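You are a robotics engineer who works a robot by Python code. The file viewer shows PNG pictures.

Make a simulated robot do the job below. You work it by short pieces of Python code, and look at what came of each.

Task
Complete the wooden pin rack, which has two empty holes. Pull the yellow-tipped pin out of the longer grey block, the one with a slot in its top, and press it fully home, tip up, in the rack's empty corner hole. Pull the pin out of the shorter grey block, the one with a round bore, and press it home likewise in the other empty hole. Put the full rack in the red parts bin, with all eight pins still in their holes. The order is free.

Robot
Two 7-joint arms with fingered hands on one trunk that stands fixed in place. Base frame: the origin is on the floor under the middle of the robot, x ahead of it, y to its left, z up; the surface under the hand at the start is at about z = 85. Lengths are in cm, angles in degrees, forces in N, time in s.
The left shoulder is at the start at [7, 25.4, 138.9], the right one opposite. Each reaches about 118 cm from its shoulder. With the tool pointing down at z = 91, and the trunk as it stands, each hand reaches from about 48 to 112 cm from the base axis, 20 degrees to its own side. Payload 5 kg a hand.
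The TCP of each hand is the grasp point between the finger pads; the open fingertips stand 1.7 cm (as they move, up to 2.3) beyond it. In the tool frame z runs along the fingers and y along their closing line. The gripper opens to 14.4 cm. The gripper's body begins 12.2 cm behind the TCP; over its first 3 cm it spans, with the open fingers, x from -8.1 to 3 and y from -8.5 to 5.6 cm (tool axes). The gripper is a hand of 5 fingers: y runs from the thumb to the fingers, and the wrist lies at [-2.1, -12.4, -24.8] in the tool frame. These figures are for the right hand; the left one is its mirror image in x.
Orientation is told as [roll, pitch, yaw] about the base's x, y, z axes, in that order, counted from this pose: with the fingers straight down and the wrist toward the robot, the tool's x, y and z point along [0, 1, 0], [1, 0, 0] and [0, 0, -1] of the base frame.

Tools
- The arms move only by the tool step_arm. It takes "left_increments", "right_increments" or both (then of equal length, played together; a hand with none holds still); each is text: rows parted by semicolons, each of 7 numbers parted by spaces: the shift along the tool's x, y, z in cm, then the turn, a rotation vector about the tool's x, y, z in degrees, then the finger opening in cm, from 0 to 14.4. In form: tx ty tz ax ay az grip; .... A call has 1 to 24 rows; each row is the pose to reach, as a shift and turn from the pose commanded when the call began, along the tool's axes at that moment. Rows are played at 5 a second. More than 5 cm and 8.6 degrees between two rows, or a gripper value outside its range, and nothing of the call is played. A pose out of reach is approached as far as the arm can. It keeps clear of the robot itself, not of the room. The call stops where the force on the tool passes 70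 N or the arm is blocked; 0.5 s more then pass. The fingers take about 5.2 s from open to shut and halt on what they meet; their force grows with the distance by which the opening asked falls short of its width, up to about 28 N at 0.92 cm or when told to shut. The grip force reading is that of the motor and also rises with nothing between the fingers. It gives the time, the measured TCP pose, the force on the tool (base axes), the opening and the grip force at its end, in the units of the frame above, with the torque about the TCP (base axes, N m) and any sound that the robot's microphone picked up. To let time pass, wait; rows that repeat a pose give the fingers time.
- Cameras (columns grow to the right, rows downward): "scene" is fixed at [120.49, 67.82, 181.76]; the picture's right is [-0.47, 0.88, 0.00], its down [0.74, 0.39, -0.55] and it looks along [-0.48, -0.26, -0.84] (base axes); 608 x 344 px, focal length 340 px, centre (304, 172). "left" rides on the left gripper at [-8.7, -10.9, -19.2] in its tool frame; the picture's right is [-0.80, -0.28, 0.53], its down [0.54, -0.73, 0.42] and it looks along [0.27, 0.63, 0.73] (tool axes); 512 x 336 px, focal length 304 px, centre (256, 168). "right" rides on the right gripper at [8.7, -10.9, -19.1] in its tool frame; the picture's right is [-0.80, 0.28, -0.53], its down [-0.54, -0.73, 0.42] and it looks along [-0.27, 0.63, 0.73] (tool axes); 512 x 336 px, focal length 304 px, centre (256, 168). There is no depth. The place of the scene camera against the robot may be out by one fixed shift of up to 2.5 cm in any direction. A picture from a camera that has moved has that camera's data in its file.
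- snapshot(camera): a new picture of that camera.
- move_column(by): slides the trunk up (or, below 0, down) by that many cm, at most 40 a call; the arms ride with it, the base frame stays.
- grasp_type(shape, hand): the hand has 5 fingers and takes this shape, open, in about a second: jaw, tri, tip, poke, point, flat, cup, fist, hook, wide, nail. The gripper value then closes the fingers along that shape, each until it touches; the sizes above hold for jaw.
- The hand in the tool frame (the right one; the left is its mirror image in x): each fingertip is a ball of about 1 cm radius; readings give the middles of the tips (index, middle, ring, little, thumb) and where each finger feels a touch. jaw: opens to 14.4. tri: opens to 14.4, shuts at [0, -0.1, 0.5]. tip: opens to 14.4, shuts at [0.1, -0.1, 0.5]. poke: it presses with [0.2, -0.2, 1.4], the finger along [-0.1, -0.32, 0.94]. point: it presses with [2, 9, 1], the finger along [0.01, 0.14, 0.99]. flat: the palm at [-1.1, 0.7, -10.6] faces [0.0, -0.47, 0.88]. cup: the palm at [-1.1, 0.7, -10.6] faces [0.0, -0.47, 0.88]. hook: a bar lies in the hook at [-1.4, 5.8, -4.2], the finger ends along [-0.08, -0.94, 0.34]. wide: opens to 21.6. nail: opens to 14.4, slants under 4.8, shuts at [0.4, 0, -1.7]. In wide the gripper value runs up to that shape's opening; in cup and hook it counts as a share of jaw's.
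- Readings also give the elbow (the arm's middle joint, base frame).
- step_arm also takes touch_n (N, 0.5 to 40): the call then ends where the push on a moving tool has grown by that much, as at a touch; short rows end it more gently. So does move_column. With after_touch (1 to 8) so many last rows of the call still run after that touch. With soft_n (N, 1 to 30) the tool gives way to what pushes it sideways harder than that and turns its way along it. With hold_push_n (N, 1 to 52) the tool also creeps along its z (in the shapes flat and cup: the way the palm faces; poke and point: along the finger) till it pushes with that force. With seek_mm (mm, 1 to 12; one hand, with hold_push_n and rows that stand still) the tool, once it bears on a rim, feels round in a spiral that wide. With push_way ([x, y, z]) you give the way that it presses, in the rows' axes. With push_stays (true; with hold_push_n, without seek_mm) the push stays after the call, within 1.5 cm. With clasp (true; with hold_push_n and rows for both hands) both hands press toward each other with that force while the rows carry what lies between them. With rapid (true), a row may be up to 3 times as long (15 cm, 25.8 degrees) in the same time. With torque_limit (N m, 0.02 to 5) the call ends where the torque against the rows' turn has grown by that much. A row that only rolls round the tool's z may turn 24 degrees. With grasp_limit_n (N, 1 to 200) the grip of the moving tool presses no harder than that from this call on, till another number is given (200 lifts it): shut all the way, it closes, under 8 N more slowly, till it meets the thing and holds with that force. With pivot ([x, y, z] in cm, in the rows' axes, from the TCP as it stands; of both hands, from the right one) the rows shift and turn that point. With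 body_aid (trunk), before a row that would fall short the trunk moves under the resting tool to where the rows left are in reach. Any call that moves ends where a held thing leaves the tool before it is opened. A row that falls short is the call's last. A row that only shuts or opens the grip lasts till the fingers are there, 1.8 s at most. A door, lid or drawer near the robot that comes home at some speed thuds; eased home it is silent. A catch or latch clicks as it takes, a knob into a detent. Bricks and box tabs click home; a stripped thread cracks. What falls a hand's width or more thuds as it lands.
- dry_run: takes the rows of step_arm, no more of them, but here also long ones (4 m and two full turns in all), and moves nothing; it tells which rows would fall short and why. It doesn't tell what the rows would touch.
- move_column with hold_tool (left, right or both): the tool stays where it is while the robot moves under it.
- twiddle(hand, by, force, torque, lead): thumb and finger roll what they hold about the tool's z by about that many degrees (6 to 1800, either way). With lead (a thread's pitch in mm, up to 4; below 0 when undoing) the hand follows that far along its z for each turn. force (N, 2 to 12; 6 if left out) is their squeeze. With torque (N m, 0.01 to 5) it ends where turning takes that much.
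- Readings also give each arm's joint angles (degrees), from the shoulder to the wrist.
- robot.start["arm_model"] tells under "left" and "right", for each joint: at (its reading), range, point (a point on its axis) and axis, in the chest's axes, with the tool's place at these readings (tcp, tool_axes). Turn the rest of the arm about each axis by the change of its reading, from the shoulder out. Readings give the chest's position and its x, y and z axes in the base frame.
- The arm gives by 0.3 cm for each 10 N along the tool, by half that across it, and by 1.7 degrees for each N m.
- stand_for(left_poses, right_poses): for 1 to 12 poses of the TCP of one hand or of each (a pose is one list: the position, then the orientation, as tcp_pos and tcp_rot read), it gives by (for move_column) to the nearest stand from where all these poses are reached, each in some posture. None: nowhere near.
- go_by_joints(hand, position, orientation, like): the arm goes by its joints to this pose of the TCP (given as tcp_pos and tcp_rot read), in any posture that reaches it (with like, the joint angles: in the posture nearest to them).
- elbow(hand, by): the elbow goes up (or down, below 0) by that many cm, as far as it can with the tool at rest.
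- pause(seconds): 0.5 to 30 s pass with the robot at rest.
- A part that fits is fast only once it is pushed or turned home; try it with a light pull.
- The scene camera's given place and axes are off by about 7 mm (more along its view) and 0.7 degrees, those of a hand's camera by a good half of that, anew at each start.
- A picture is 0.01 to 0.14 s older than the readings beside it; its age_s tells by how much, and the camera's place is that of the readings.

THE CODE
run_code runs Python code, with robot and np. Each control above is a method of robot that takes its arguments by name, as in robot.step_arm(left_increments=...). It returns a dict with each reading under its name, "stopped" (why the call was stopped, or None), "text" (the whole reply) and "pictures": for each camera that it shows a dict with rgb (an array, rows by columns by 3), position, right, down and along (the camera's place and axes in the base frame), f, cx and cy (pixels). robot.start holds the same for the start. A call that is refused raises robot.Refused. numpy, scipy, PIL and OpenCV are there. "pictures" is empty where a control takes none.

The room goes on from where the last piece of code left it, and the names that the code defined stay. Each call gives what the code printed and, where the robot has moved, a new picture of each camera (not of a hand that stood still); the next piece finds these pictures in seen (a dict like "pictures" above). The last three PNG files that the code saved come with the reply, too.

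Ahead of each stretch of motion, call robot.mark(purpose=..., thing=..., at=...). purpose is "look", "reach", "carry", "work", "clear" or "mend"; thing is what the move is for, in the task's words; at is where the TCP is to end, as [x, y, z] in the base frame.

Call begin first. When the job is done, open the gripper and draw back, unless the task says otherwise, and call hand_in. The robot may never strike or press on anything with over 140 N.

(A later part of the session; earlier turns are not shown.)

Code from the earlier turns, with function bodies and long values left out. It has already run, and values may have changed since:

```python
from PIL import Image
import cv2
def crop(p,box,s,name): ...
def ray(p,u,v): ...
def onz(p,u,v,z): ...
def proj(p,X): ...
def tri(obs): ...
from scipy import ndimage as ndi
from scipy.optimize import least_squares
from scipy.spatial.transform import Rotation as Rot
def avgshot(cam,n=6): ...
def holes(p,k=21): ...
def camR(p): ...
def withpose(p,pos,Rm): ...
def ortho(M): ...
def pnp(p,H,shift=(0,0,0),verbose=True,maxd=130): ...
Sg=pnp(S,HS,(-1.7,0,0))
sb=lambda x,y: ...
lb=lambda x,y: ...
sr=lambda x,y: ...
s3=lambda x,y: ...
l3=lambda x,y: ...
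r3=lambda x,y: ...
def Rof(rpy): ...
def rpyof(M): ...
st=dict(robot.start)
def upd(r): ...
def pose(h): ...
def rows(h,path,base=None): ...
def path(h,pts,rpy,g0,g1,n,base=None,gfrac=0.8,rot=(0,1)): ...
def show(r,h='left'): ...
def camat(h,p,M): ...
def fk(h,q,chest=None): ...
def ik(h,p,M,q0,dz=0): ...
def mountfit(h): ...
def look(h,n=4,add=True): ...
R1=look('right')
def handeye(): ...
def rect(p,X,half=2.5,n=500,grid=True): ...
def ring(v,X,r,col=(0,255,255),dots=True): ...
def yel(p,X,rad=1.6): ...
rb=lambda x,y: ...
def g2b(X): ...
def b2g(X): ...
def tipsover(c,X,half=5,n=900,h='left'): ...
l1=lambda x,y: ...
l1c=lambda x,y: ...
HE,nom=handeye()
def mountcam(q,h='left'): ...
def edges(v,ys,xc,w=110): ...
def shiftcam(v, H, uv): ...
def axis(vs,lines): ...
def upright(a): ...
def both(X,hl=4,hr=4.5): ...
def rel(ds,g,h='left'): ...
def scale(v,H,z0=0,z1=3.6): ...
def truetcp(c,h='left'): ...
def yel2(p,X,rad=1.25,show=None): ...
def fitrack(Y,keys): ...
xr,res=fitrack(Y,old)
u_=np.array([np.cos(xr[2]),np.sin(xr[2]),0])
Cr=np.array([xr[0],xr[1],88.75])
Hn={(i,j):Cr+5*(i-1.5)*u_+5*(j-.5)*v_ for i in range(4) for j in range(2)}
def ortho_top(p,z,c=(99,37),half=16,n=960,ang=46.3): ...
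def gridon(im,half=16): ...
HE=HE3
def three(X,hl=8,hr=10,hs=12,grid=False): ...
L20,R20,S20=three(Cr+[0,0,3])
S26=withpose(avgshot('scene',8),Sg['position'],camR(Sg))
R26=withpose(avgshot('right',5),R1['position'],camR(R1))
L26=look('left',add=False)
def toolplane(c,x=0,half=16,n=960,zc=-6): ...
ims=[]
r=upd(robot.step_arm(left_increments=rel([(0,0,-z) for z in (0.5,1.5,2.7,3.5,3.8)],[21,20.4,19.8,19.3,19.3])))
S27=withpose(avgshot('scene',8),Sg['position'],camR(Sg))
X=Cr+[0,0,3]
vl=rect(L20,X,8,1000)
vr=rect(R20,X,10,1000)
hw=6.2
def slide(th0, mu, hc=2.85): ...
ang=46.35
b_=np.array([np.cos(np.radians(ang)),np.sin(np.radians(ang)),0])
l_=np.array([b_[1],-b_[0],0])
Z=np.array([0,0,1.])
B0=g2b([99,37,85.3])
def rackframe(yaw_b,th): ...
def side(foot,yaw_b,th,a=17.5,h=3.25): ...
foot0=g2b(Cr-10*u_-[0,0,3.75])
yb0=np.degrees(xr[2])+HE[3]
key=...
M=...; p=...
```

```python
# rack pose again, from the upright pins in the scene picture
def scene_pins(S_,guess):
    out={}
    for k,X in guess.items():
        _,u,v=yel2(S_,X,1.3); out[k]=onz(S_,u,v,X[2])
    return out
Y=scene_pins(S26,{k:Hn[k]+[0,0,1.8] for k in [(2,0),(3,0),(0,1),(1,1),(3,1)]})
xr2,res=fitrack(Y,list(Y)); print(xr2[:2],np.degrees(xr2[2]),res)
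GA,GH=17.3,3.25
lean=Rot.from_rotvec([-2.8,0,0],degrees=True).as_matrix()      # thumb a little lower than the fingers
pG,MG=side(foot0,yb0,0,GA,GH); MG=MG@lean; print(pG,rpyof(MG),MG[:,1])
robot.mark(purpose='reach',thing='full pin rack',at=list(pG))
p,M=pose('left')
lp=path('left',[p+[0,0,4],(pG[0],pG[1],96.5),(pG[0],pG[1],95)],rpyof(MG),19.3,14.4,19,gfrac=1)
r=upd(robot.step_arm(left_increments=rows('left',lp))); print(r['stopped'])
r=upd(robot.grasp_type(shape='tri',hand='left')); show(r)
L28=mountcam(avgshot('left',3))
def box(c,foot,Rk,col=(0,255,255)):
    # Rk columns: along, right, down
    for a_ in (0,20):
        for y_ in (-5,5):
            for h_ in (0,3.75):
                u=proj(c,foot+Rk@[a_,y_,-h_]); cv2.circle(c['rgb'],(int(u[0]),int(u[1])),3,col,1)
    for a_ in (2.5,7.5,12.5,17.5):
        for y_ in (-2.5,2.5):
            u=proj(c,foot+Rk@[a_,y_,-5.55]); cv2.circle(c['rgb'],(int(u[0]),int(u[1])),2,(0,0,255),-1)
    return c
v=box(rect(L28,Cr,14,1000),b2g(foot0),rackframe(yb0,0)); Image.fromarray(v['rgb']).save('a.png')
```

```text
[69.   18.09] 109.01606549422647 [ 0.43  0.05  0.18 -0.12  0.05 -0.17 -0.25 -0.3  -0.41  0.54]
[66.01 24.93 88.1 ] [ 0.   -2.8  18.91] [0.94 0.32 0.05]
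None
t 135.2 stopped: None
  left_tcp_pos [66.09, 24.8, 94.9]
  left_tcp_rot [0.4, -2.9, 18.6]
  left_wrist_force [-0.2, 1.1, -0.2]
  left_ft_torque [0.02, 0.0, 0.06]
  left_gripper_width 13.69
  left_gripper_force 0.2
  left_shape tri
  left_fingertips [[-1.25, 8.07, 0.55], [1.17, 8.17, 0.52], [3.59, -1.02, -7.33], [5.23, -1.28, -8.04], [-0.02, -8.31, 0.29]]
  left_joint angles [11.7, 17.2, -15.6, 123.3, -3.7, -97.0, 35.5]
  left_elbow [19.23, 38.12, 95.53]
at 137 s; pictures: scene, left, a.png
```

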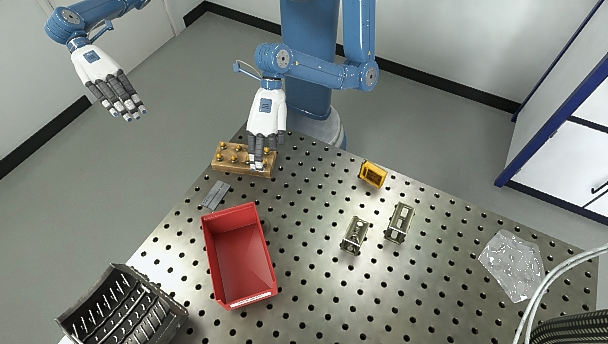

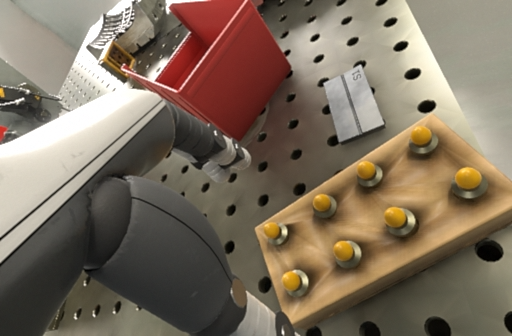

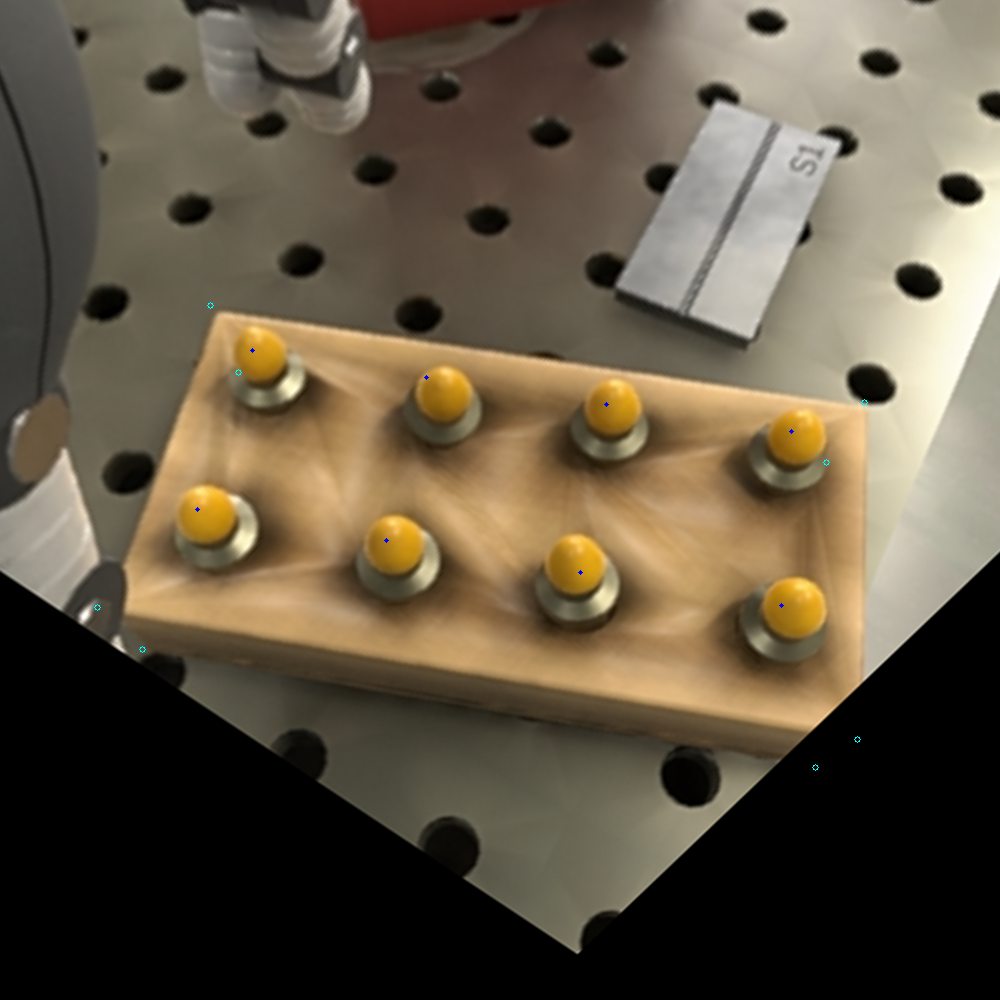

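```python
L28=look('left'); HE,_=handeye()
Y={}
for k in Hn:
    _,u,v=yel2(L28,Hn[k]+[0,0,1.8],1.3); Y[k]=onz(L28,u,v,90.5)
xr2,res=fitrack(Y,[(2,0),(3,0),(0,1),(1,1),(3,1)]); print(xr2[:2],np.degrees(xr2[2]),res)
u_=np.array([np.cos(xr2[2]),np.sin(xr2[2]),0]); v_=np.array([u_[1],-u_[0],0]); Cr=np.array([xr2[0],xr2[1],88.75])
foot0=g2b(Cr-10*u_-[0,0,3.75]); yb0=np.degrees(xr2[2])+HE[3]
pG,MG=side(foot0,yb0,0,GA,GH); MG=MG@lean; pt=truetcp(L28); print(pG,pt,L28['tcp'])
base=((pt+L28['tcp'])/2,L28['M'])
lp=path('left',[pG],rpyof(MG),14.4,10.8,9,base=base,gfrac=0.9)
r=upd(robot.step_arm(left_increments=rows('left',lp,base=base),touch_n=5)); print(r['stopped'],r['left_tcp_pos'],r['left_fingertips'])
if r['stopped'] is None:
    r=upd(robot.step_arm(left_increments='0 0 0 0 0 0 7.5; 0 0 0 0 0 0 7.5',grasp_limit_n=200)); show(r)
L29,R29,S29=three(Cr+[0,0,1],14,10,14,grid=True); print(truetcp(L29))
```

```text
n 28 rms 0.367 med 0.106 dpos [0.17 0.47 0.1 ] drot [ 0.1   0.08 -0.03]
grid->base [-0.59 -0.   -0.11 -0.  ] L [-0.38 -0.09 -0.16  0.31 -0.08  1.  ] R [ 0.2  -0.22  0.34  0.56  0.07 -0.38]
sd [0.05 0.06 0.17 0.06 0.07 0.06 0.17 0.03 0.03 0.06 0.08 0.06 0.17 0.06 0.06 0.08]
[[-0.01 -0.09  0.1   0.07 -0.07 -0.03]
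 [-0.05  0.07 -0.08 -0.05 -0.11 -0.05]
 [ 0.02  0.01 -0.15  0.02 -0.02 -0.05]
 [ 0.07 -0.01  0.08 -0.11  0.07  0.08]
 [ 0.07  0.1  -0.04 -0.02 -0.05 -0.09]
 [-0.    0.   -0.04  0.01  0.14 -0.01]
 [-0.   -0.07  0.2  -0.09  0.18 -0.02]
 [-0.03 -0.06 -0.08  0.06 -0.12  0.09]
 [-0.06  0.03  0.02  0.05 -0.06  0.06]]
[68.92 17.82] 109.04814839008957 [-0.06  0.01 -0.02  0.05  0.07 -0.05  0.   -0.03  0.    0.03]
[65.95 24.72 88.14] [66.03 24.83 94.92] [66.09 24.8  94.9 ]
None [66.08, 24.81, 88.22] [[-1.23, 6.38, 0.68], [1.19, 6.51, 0.48], [3.5, -0.97, -7.8], [5.23, -1.22, -8.69], [0.01, -6.47, 0.43]]
t 146.9 stopped: None
  left_tcp_pos [66.11, 24.84, 88.21]
  left_tcp_rot [-0.4, -2.9, 19.0]
  left_wrist_force [1.7, 0.6, 0.3]
  left_mean force [0.93, 0.25, 0.06]
  left_ft_torque [-0.02, 0.0, 0.02]
  left_gripper_width 9.3
  left_gripper_force 28.5
  left_shape tri
  left_fingertips [[-1.23, 5.69, 0.49], [1.18, 5.69, 0.5], [3.5, -0.93, -8.78], [5.21, -0.94, -9.59], [0.01, -5.8, 0.41]]
  left_touch [[-1.18, 5.03, 0.43], [1.18, 5.06, 0.48], None, None, [0.01, -5.0, 0.53]]
  left_joint angles [6.7, 16.9, -15.9, 118.7, -5.6, -87.8, 37.8]
  left_elbow [15.42, 38.05, 94.66]
  left joints allow a turn about the tool's z of [250.0, -70.0]
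n 11 rms 0.468 med 0.235 dpos [-0.14  0.07  0.17] drot [-0.39  0.15 -0.14]
[65.91 24.95 88.41]
at 147 s; pictures: scene, left, a.png, b.png, c.png
```

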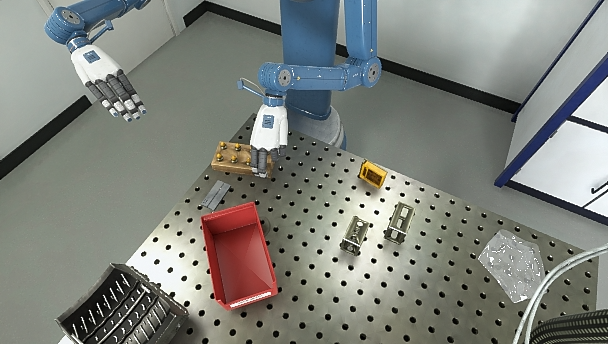

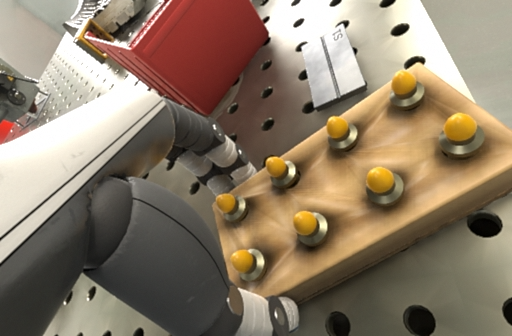

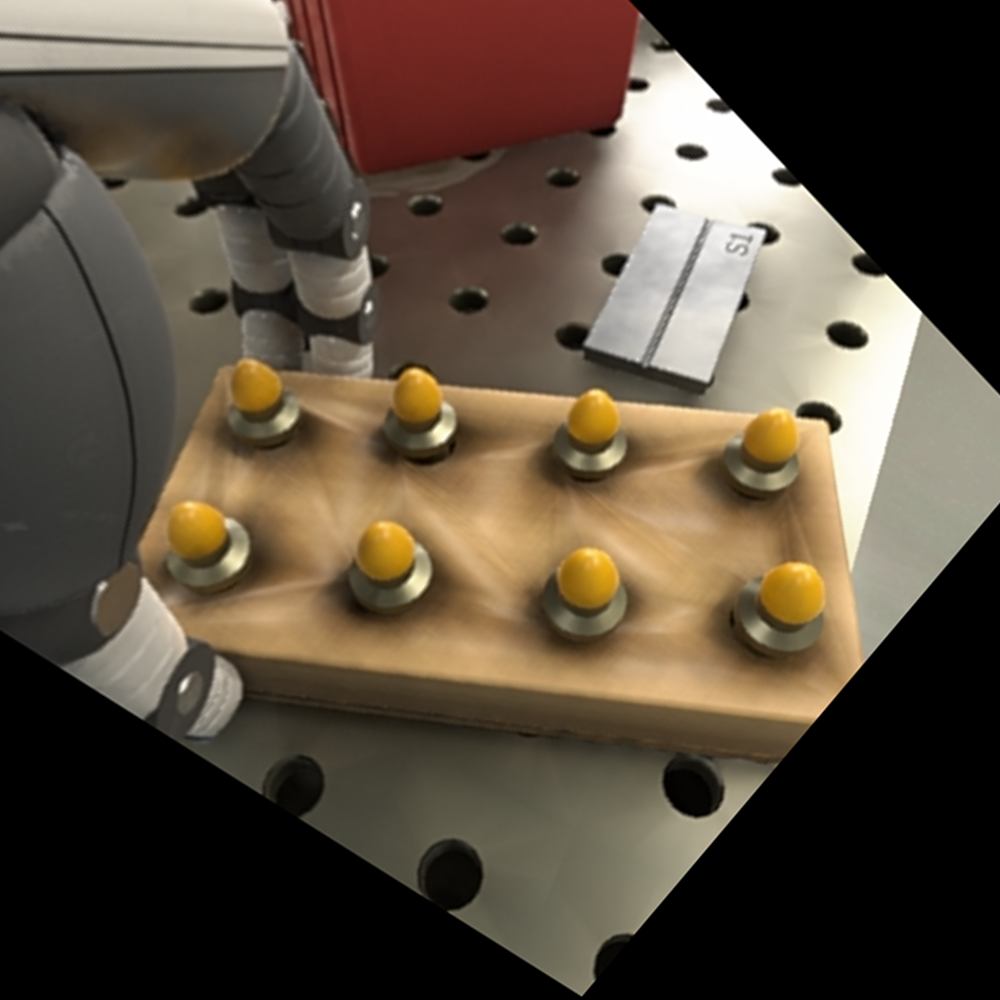

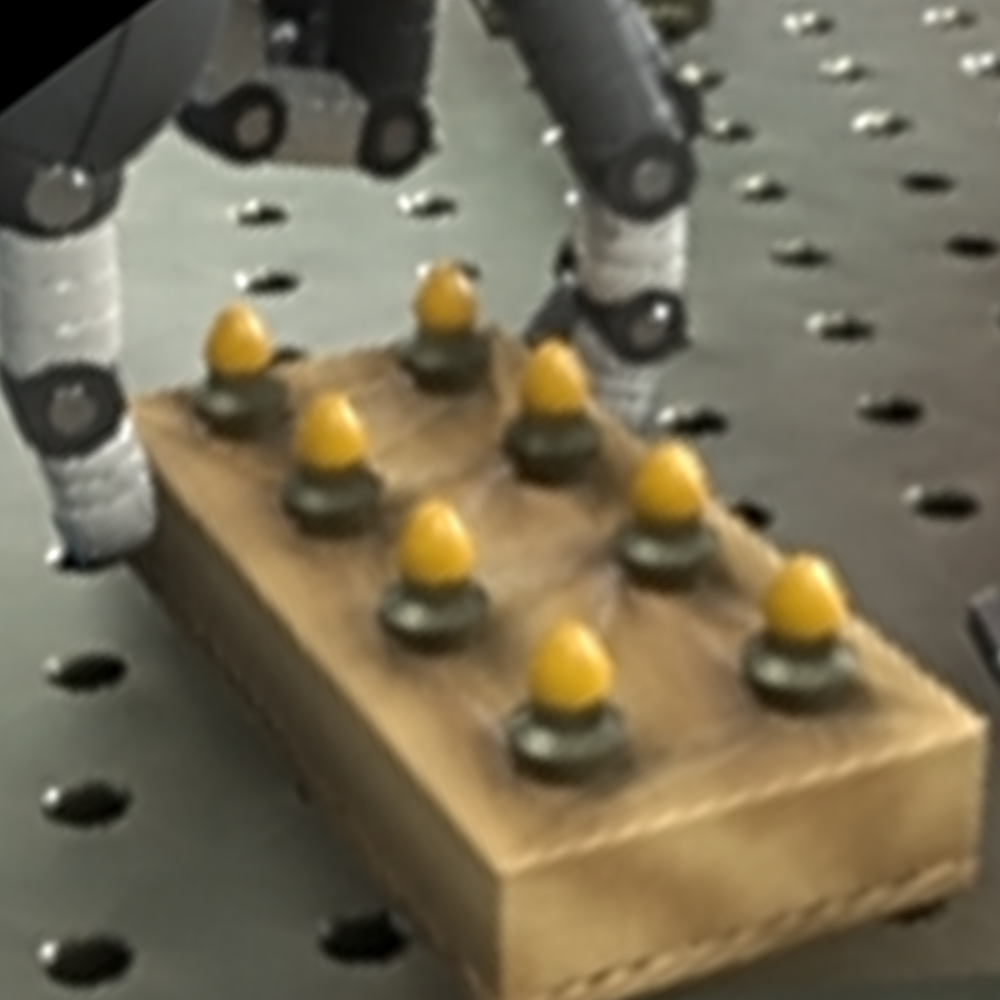

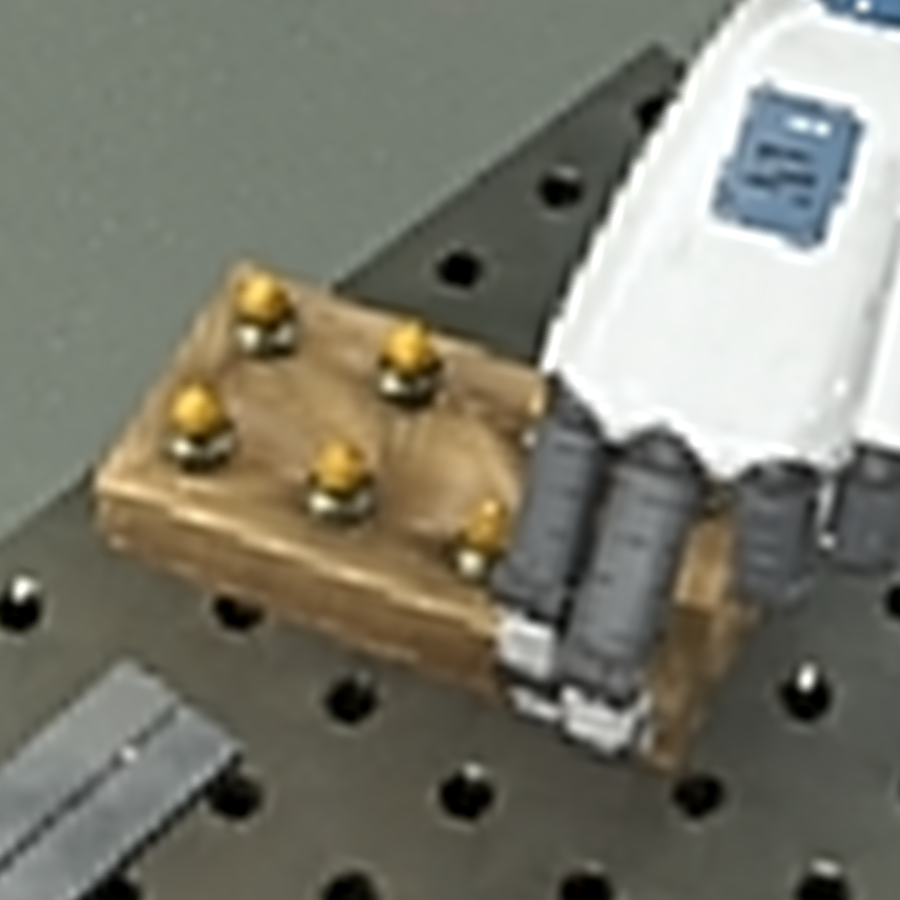

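```python
def yblobs(c):
    a=np.asarray(c['rgb'],float); s=(a[...,0]-a[...,2])/(a[...,0]+25); m=(s>0.6)&(a[...,1]>0.5*a[...,0])
    m=ndi.binary_opening(m); lab,n=ndi.label(m); out=[]
    for i in range(1,n+1):
        pts=np.argwhere(lab==i)[:,::-1].astype(np.int32)
        if len(pts)<25: continue
        mm=np.zeros(m.shape,np.uint8); cv2.fillConvexPoly(mm,cv2.convexHull(pts),1); ys,xs=np.nonzero(mm); out.append([xs.mean()+.5,ys.mean()+.5,len(xs)])
    return np.array(out)
def toolcam(q):
    return withpose(q,nom['left'][0]+HE[4:7],Rot.from_rotvec(HE[7:10],degrees=True).as_matrix()@nom['left'][1])
PIN=np.array([[a_,y_,-5.5] for a_ in (2.5,7.5,12.5,17.5) for y_ in (-2.5,2.5)])
def rack_in_tool(q,f0,Rk0,verbose=True):
    c=toolcam(q); Bl=yblobs(q); x=np.zeros(6); piv=np.array([17.3,0,-2.8])
    def mk(x):
        Rk=Rk0@Rot.from_rotvec(x[3:],degrees=True).as_matrix(); return f0+Rk0@(piv+x[:3])-Rk@piv,Rk
    for it in range(3):
        f,Rk=mk(x); U=proj(c,f+PIN@Rk.T); D=np.linalg.norm(U[:,None]-Bl[None,:,:2],axis=2); j=D.argmin(1); ok=D.min(1)<30
        r=least_squares(lambda x:np.r_[(proj(c,mk(x)[0]+PIN[ok]@mk(x)[1].T)-Bl[j[ok],:2]).ravel(),x[1]/0.05,x[3]/0.5,x[5]/0.7],x,loss='soft_l1',f_scale=1.0); x=r.x
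    if verbose: print('n',ok.sum(),'shift',x[:3],'turn',x[3:],'res',r.fun[:-3].round(1))
    return mk(x)
p,M=L29['tcp'],L29['M']
fT=M.T@(foot0-p); RT=M.T@rackframe(yb0,0); print('TCP in rack',RT.T@(-fT))
fT1,RT1=rack_in_tool(L29,fT,RT); print('TCP in rack',RT1.T@(-fT1)); print([RT1.T@(np.array(t)-fT1) for t in st['left_touch'] if t is not None])
v=rect(R29,Cr+[0,5,1],9,1000); box(v,b2g(foot0),rackframe(yb0,0))
for t in st['left_touch']:
    if t is not None:
        u=proj(v,b2g(p+M@t)); cv2.circle(v['rgb'],(int(u[0]),int(u[1])),4,(255,0,0),-1)
Image.fromarray(v['rgb']).save('a.png')
def tcp_for(foot,yaw_b,th,fT,RT):
    M=rackframe(yaw_b,th)@RT.T; return np.asarray(foot)-M@fT,M
zt=foot0[2]; F1=np.array([65.,18.,zt])
def tiltpath(n=24,th1=70):
    out=[]
    for i in range(1,n+1):
        s=(1-np.cos(np.pi*i/n))/2; s2=np.sin(np.pi/2*min(1,s/0.8)); th=th1*s
        out.append((*tcp_for(foot0+(F1-foot0)*s2+[0,0,0.05],yb0+(65-yb0)*s2,th,fT,RT),7.5))
    return out
print(robot.dry_run(left_increments=rows('left',tiltpath(),base=(p,M)))['text'])
```

```text
TCP in rack [17.36  0.19 -3.32]
n 8 shift [ 0.01  0.02 -0.17] turn [ 0.05  0.84 -0.74] res [-0.   1.2  0.3 -0.6 -2.2 -1.1  0.7 -0.4  0.3 -0.2  2.5  0.5 -0.3  0.8 -0.7  0.3]
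TCP in rack [17.35  0.18 -3.15]
[array([16.1 ,  5.21, -3.  ]), array([18.45,  5.27, -2.9 ]), array([17.41, -4.79, -2.37])]
every row is in reach
left fingertips at the last pose, as now bent (base frame): [[71.4, 17.9, 101.1], [71.7, 18.6, 103.4], [62.1, 14.6, 108.7], [62.0, 14.5, 110.5], [61.3, 23.4, 102.1]]
at 147 s; pictures: scene, a.png
```

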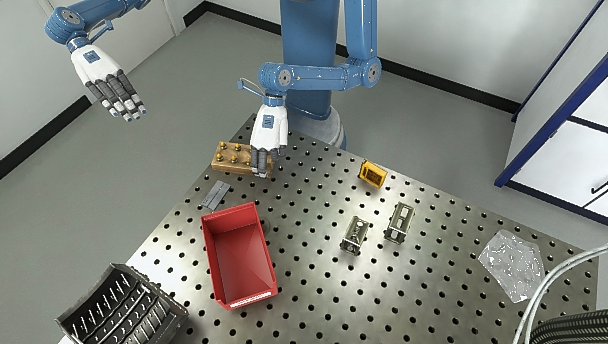

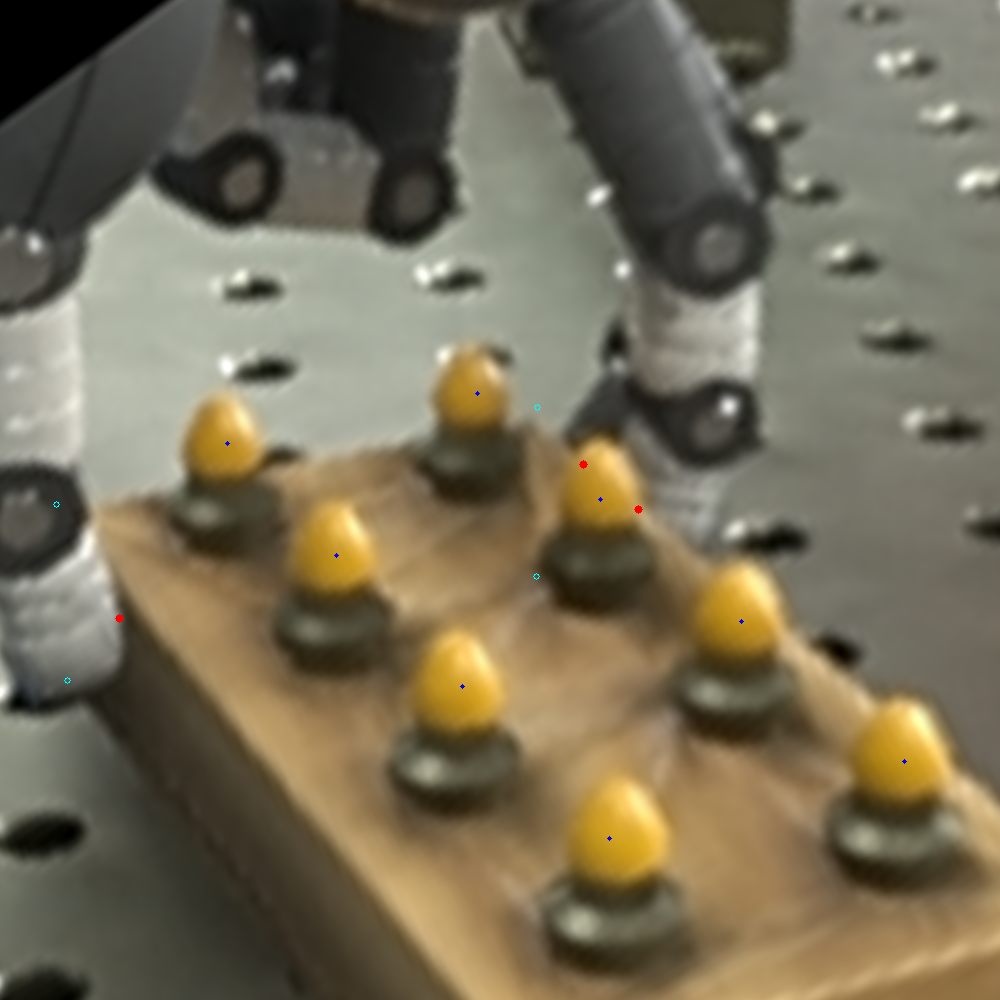

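```python
fT=(fT+ (fT1+RT1@[17.3,0,-2.8]-RT@[17.3,0,-2.8]))/2; fT=fT+RT@[0,0.15,0]; print('TCP in rack',RT.T@(-fT))
zt=(p+M@fT)[2]; f0=p+M@fT; print(f0)
F1=np.array([66.5,16.,zt]); yb1=82
def seg(fa,ya,ta,fb,yb,tb,n,g=7.5,ease=True):
    out=[]
    for i in range(1,n+1):
        s=(1-np.cos(np.pi*i/n))/2 if ease else i/n
        out.append((*tcp_for(np.array(fa)+(np.array(fb)-fa)*s,ya+(yb-ya)*s,ta+(tb-ta)*s,fT,RT),g))
    return out
lp=seg(f0,yb0,0,F1,yb1,38,15)
robot.mark(purpose='carry',thing='full pin rack to the red parts bin',at=list(lp[-1][0]))
r=upd(robot.step_arm(left_increments=rows('left',lp,base=(p,M)))); show(r)
def rackstate(q=None):
    q=mountcam(robot.snapshot(camera='left')['pictures']['left']) if q is None else q
    f,Rk=rack_in_tool(q,fT1,RT1); W=q['M']@Rk; fw=q['tcp']+q['M']@f
    print('foot',fw,'pitch',np.degrees(np.arctan2(W[2,0],-W[2,2])).round(1),'yaw',(np.degrees(np.arctan2(W[1,1],W[0,1]))+90).round(1),'roll',np.degrees(np.arcsin(W[2,1])).round(1))
    if st.get('left_touch'): print('touch in rack',[Rk.T@(np.array(t)-f) for t in st['left_touch'] if t is not None])
    return q,f,Rk
q,f_,Rk_=rackstate()
```

```text
TCP in rack [17.35  0.04 -3.24]
[71.74  8.43 84.97]
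t 150.2 stopped: None
  left_tcp_pos [68.05, 27.51, 98.2]
  left_tcp_rot [37.9, -2.2, -9.2]
  left_wrist_force [1.6, -1.2, -4.9]
  left_ft_torque [0.0, 0.09, 0.17]
  left_gripper_width 9.26
  left_gripper_force 27.1
  left_shape tri
  left_fingertips [[-1.31, 5.7, 0.63], [1.23, 5.75, 0.54], [3.48, -0.59, -9.33], [5.24, -0.76, -9.95], [-0.07, -5.84, 0.33]]
  left_touch [[-1.37, 5.0, 0.47], [1.16, 4.98, 0.54], None, None, [-0.06, -4.9, 0.52]]
  left_joint angles [21.8, 27.5, -35.2, 121.5, -12.5, -99.1, 10.6]
  left_elbow [25.45, 45.25, 100.38]
  left joints allow a turn about the tool's z of [240.0, -100.0]
n 8 shift [-0.28  0.08  0.31] turn [ 0.12 -1.62  0.08] res [ 2.   0.1  0.1 -0.1 -0.2 -2.3 -0.3  0.5  0.5 -0.3 -0.2  3.  -0.1  0.4 -1.   0.7]
foot [66.58 15.74 84.73] pitch 37.5 yaw 83.2 roll 0.2
touch in rack [array([16.18,  5.1 , -3.25]), array([18.71,  5.11, -3.2 ]), array([17.62, -4.77, -2.7 ])]
at 150 s; pictures: scene, left
```

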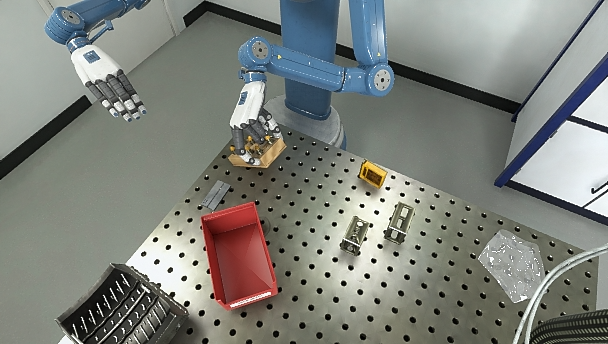

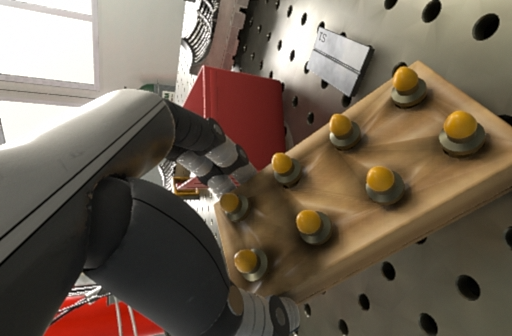

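```python
A_,Y_=np.meshgrid(np.arange(-0.0,19.95,0.1),np.arange(-5.0,4.95,0.1)); P_=np.stack([A_,Y_,np.full_like(A_,-3.72)],-1)
def topimg(q,f,Rk):
    U=proj(toolcam(q),f+P_@Rk.T).astype(np.float32)-.5
    return cv2.remap(np.asarray(q['rgb'],np.float32),U[...,0],U[...,1],cv2.INTER_CUBIC)
def outline(q,f,Rk,s=3):
    im=cv2.resize(np.clip(q['rgb'],0,255).astype(np.uint8),None,fx=s,fy=s,interpolation=cv2.INTER_CUBIC); c=toolcam(q)
    for e in ([(a,y,-h) for a in np.arange(0,20.1,0.5) for y in(-5,5) for h in (3.72,)]+[(a,-5,0) for a in np.arange(0,20.1,0.5)]+[(a,y,-3.72) for y in np.arange(-5,5.1,0.5) for a in(0,20)]):
        u=proj(c,f+Rk@np.array(e))*s; cv2.circle(im,(int(u[0]),int(u[1])),1,(0,255,255),-1)
    return im[40*s:,190*s:]
Image.fromarray(np.hstack([outline(L29,fT1,RT1),outline(q,fT1,RT1)])).save('a.png')
```

```text
at 150 s; pictures: a.png
```

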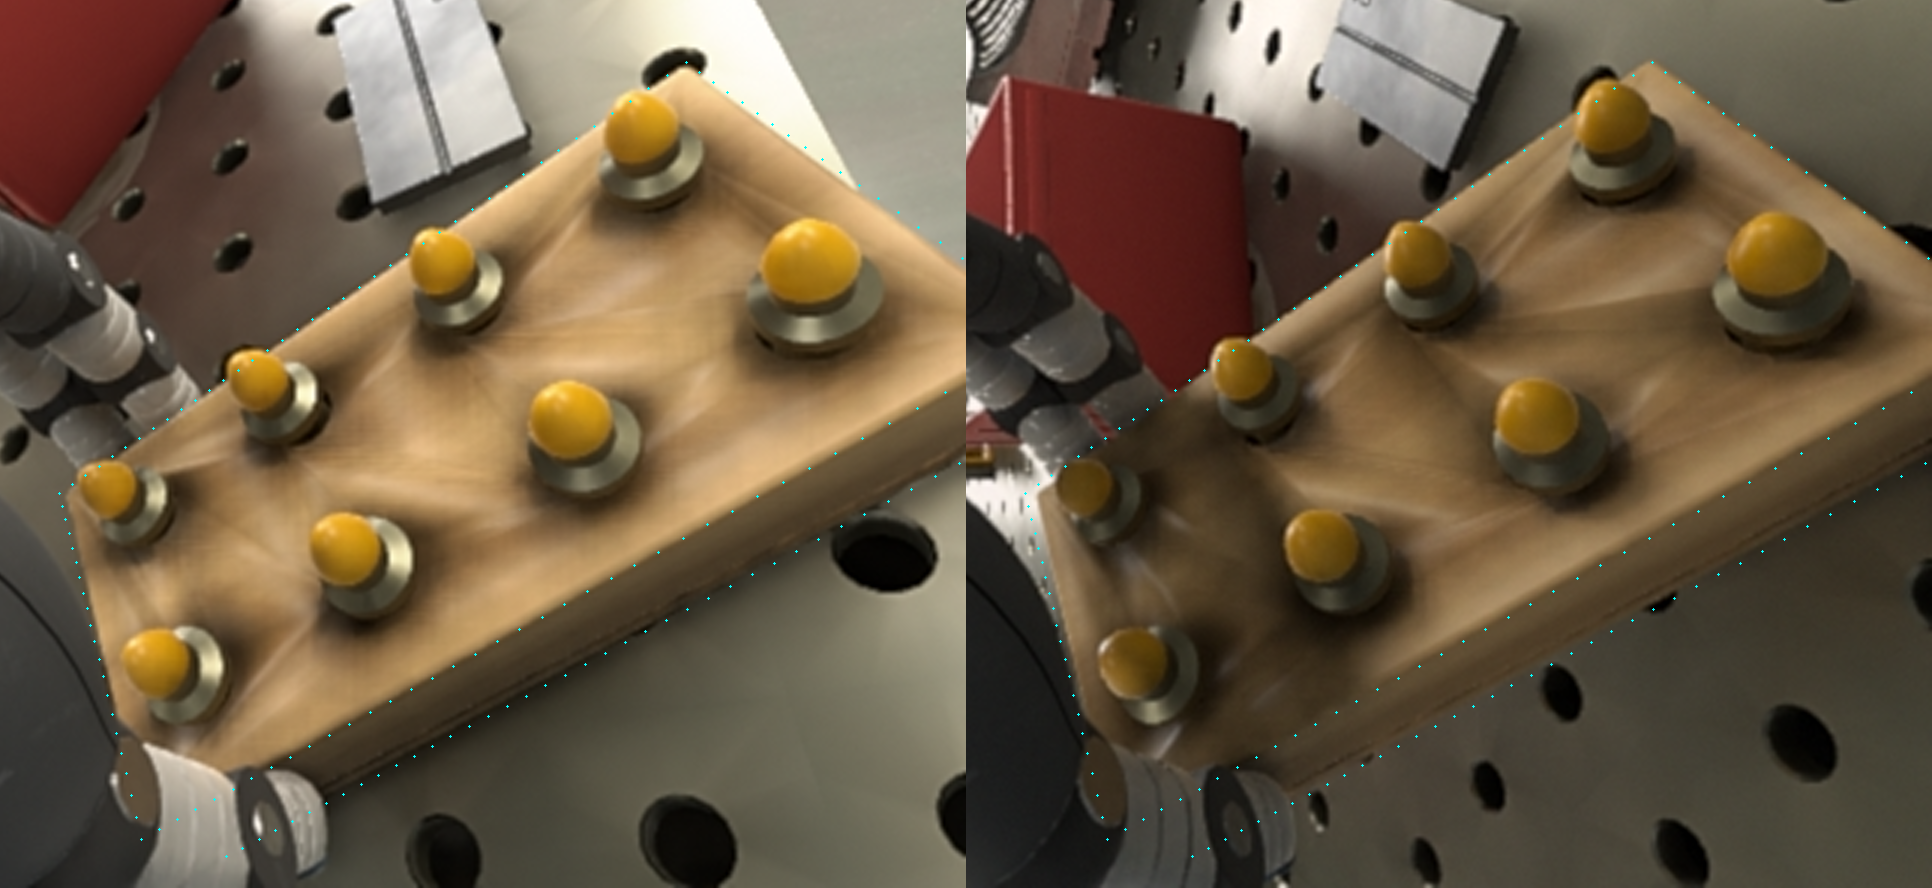

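```python
p,M=q['tcp'],q['M']; print('cmd',lp[-1][0],'meas',p)
W=M@RT; th=np.degrees(np.arctan2(W[2,0],-W[2,2])); yb=np.degrees(np.arctan2(W[1,1],W[0,1]))+90; f1=p+M@fT; print(f1,th,yb)
F2=np.array([66.,18.5,f1[2]])
lp=seg(f1,yb,th,F2,62,82,16)
lp[-3:]=[(a+[0,0,dz],b,g) for (a,b,g),dz in zip(lp[-3:],(0.1,0.35,0.7))]; lp+= [(lp[-1][0]+[0,0,0.4],lp[-1][1],7.5)]*3
r=upd(robot.step_arm(left_increments=rows('left',lp,base=(p,M)))); show(r)
q,f_,Rk_=rackstate()
R30=withpose(avgshot('right',1),R1['position'],camR(R1))
Image.fromarray(outline(q,fT1,RT1)).save('a.png'); Image.fromarray(rect(R30,b2g(F2)+[0,0,7],12,900)['rgb']).save('b.png')
```

```text
cmd [68.16 27.56 98.21] meas [68.05 27.51 98.2 ]
[66.48 15.99 84.92] 38.236560762885794 82.55915421668989
t 154.0 stopped: None
  left_tcp_pos [65.58, 17.86, 103.63]
  left_tcp_rot [81.8, -0.7, -31.1]
  left_wrist_force [0.4, 0.6, -11.5]
  left_mean force [-0.56, 0.24, -10.79]
  left_ft_torque [0.02, -0.03, 0.0]
  left_gripper_width 9.23
  left_gripper_force 28.0
  left_shape tri
  left_fingertips [[-1.36, 5.61, 0.58], [1.12, 5.6, 0.45], [3.48, -0.59, -9.33], [5.24, -0.76, -9.95], [-0.19, -5.83, 0.47]]
  left_touch [[-1.46, 4.99, 0.46], [1.11, 4.9, 0.54], None, None, [-0.25, -5.06, 0.52]]
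  left_joint angles [29.3, 27.9, -68.0, 121.0, -47.5, -98.5, -7.0]
  left_elbow [29.45, 44.62, 102.39]
  left joints allow a turn about the tool's z of [50.0, -120.0]
n 8 shift [-0.35  0.05  0.11] turn [ 0.    1.81 -0.88] res [ 0.7  0.1  0.5  0.2 -1.  -4.  -0.1  0.6  1.2 -0.  -0.1 -0.3 -1.7  5.6  0.3  0.4]
foot [66.75 19.07 85.7 ] pitch 84.8 yaw 62.1 roll 1.9
touch in rack [array([16.1 ,  5.1 , -3.12]), array([18.66,  5.09, -2.91]), array([17.57, -4.9 , -2.49])]
at 154 s; pictures: scene, left, a.png, b.png
```

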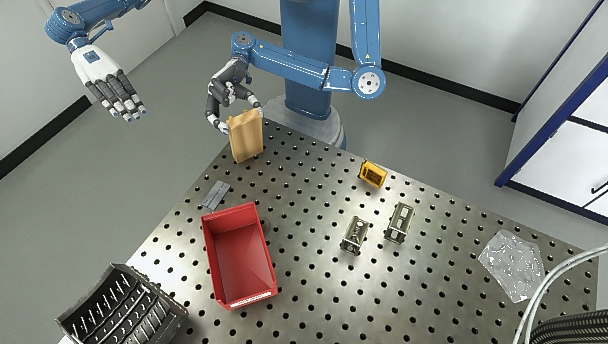

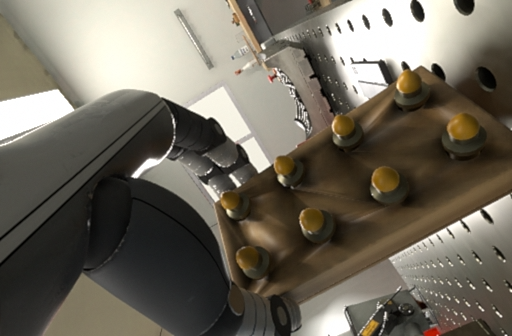

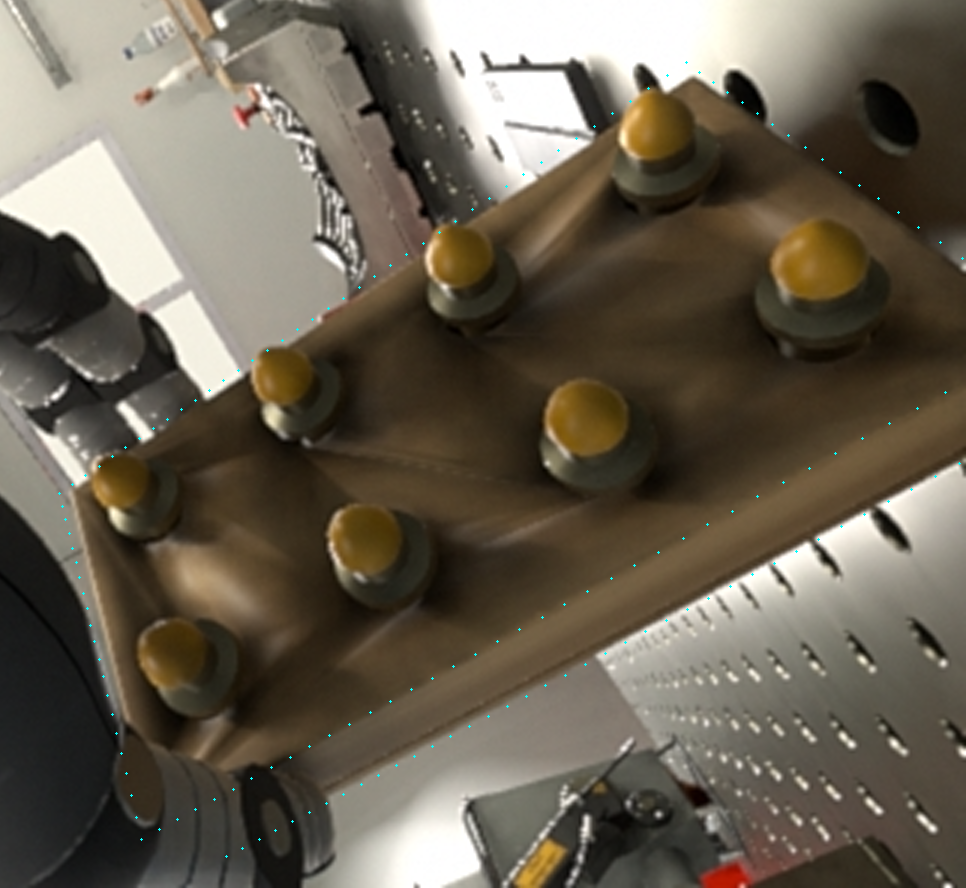

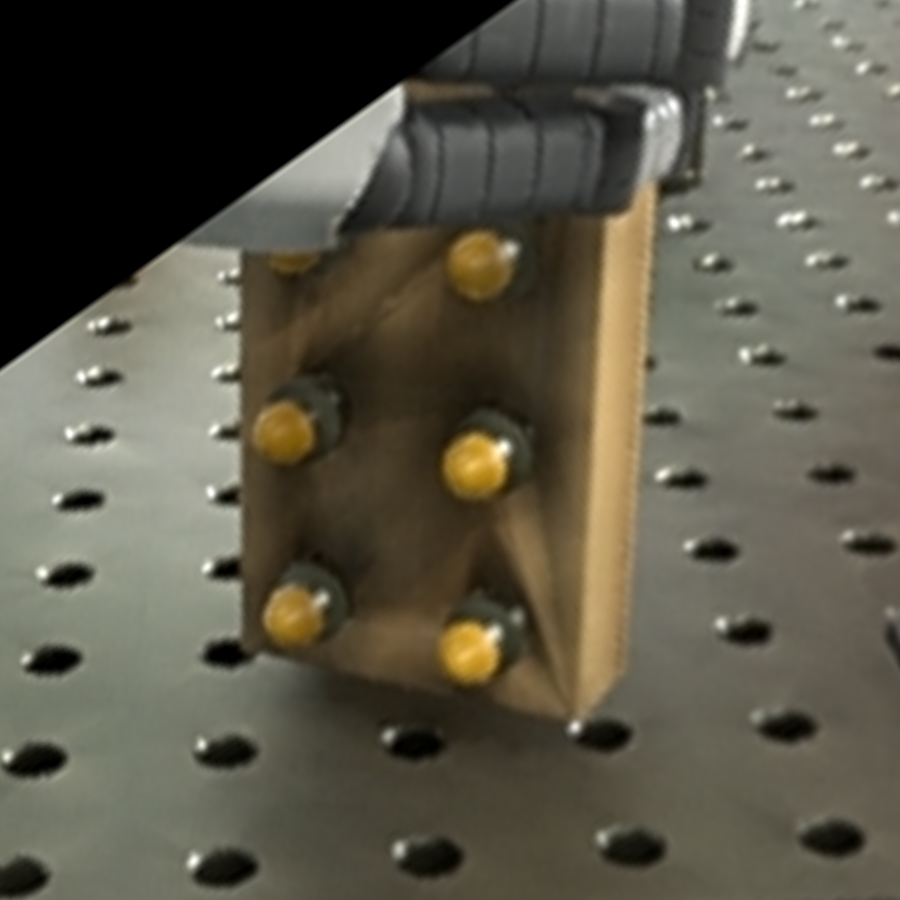

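```python
B0=g2b([99,37,85.3])-0.1*l_
p,M=q['tcp'],q['M']; fT2,RT2=f_+Rk_@[0.2,0,0],Rk_
pB,MB=tcp_for(B0+1.9*b_+[0,0,13.3],ang,83.5,fT2,RT2); print(pB,rpyof(MB))
lp=path('left',[p+[0,0,14],(p[0]+6,p[1]+7,pB[2]+2.5),(pB[0]-2,pB[1]-2,pB[2]+2.5),pB],rpyof(MB),7.5,7.5,24,base=(p,M))
for a,b,g in lp[3::2]:
    f=a+b@fT2-B0; print(round(f@b_,1),round(f@l_,1),round(f[2],1),end=' | ')
d=robot.dry_run(left_increments=rows('left',lp,base=(p,M))); print(d['text'][:60])
ok=all((a+b@fT2-B0)[2]>13.2 for a,b,g in lp if -15<(a+b@fT2-B0)@b_<-3)
if ok and d['text'].startswith('every'):
    robot.mark(purpose='carry',thing='full pin rack to the red parts bin',at=list(pB))
    r=upd(robot.step_arm(left_increments=rows('left',lp,base=(p,M)))); show(r)
    q,f_,Rk_=rackstate(); f=q['tcp']+q['M']@f_-B0; print('foot in bin',f@b_,f@l_,f[2])
    S31=withpose(avgshot('scene',1),Sg['position'],camR(Sg))
    Image.fromarray(outline(q,f_+Rk_@[0.2,0,0],Rk_)).save('a.png'); Image.fromarray(box(rect(S31,b2g(B0)+[0,0,15],18,900),b2g(q['tcp']+q['M']@f_),q['M']@Rk_)['rgb']).save('b.png')
```

```text
[ 98.88  37.45 116.25] [ 80.45   1.19 -46.71]
-34.6 -10.5 3.8 | -33.6 -10.4 7.4 | -30.6 -9.9 11.1 | -25.6 -8.8 13.4 | -20.0 -7.2 14.5 | -14.2 -5.4 15.0 | -8.9 -3.5 15.0 | -4.4 -2.0 14.7 | -0.9 -0.8 14.3 | 1.2 -0.1 13.7 | 1.9 0.0 13.3 | every row is in reach
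left fingertips at the last pose, as n
t 160.0 stopped: None
  left_tcp_pos [98.86, 37.53, 116.13]
  left_tcp_rot [80.2, 1.0, -46.6]
  left_wrist_force [-0.1, -0.1, -11.0]
  left_ft_torque [0.0, -0.03, 0.03]
  left_gripper_width 9.34
  left_gripper_force 28.2
  left_shape tri
  left_fingertips [[-1.32, 5.67, 0.61], [1.07, 5.73, 0.49], [3.48, -0.59, -9.33], [5.24, -0.76, -9.95], [-0.06, -5.76, 0.36]]
  left_touch [[-1.39, 5.01, 0.63], [1.19, 5.04, 0.53], None, None, [-0.08, -4.96, 0.56]]
  left_joint angles [49.9, 41.1, -50.2, 93.1, -8.0, -48.4, -17.2]
  left_elbow [36.62, 54.25, 116.59]
  left joints allow a turn about the tool's z of [200.0, -190.0]
n 8 shift [-0.32  0.01  0.02] turn [0.13 2.81 0.37] res [ 1.8  0.8 -1.6  0.1 -0.9 -3.2  0.2 -0.1  0.8  0.3 -0.4 -0.2  0.1  0.4  0.  -0.1]
foot [99.5  38.92 98.23] pitch 84.5 yaw 46.5 roll -1.0
touch in rack [array([16.24,  5.19, -2.89]), array([18.82,  5.24, -2.81]), array([17.59, -4.76, -2.34])]
foot in bin 2.1455648958278712 -0.4374861077492936 13.037626777703494
at 160 s; pictures: scene, left, a.png, b.png
```

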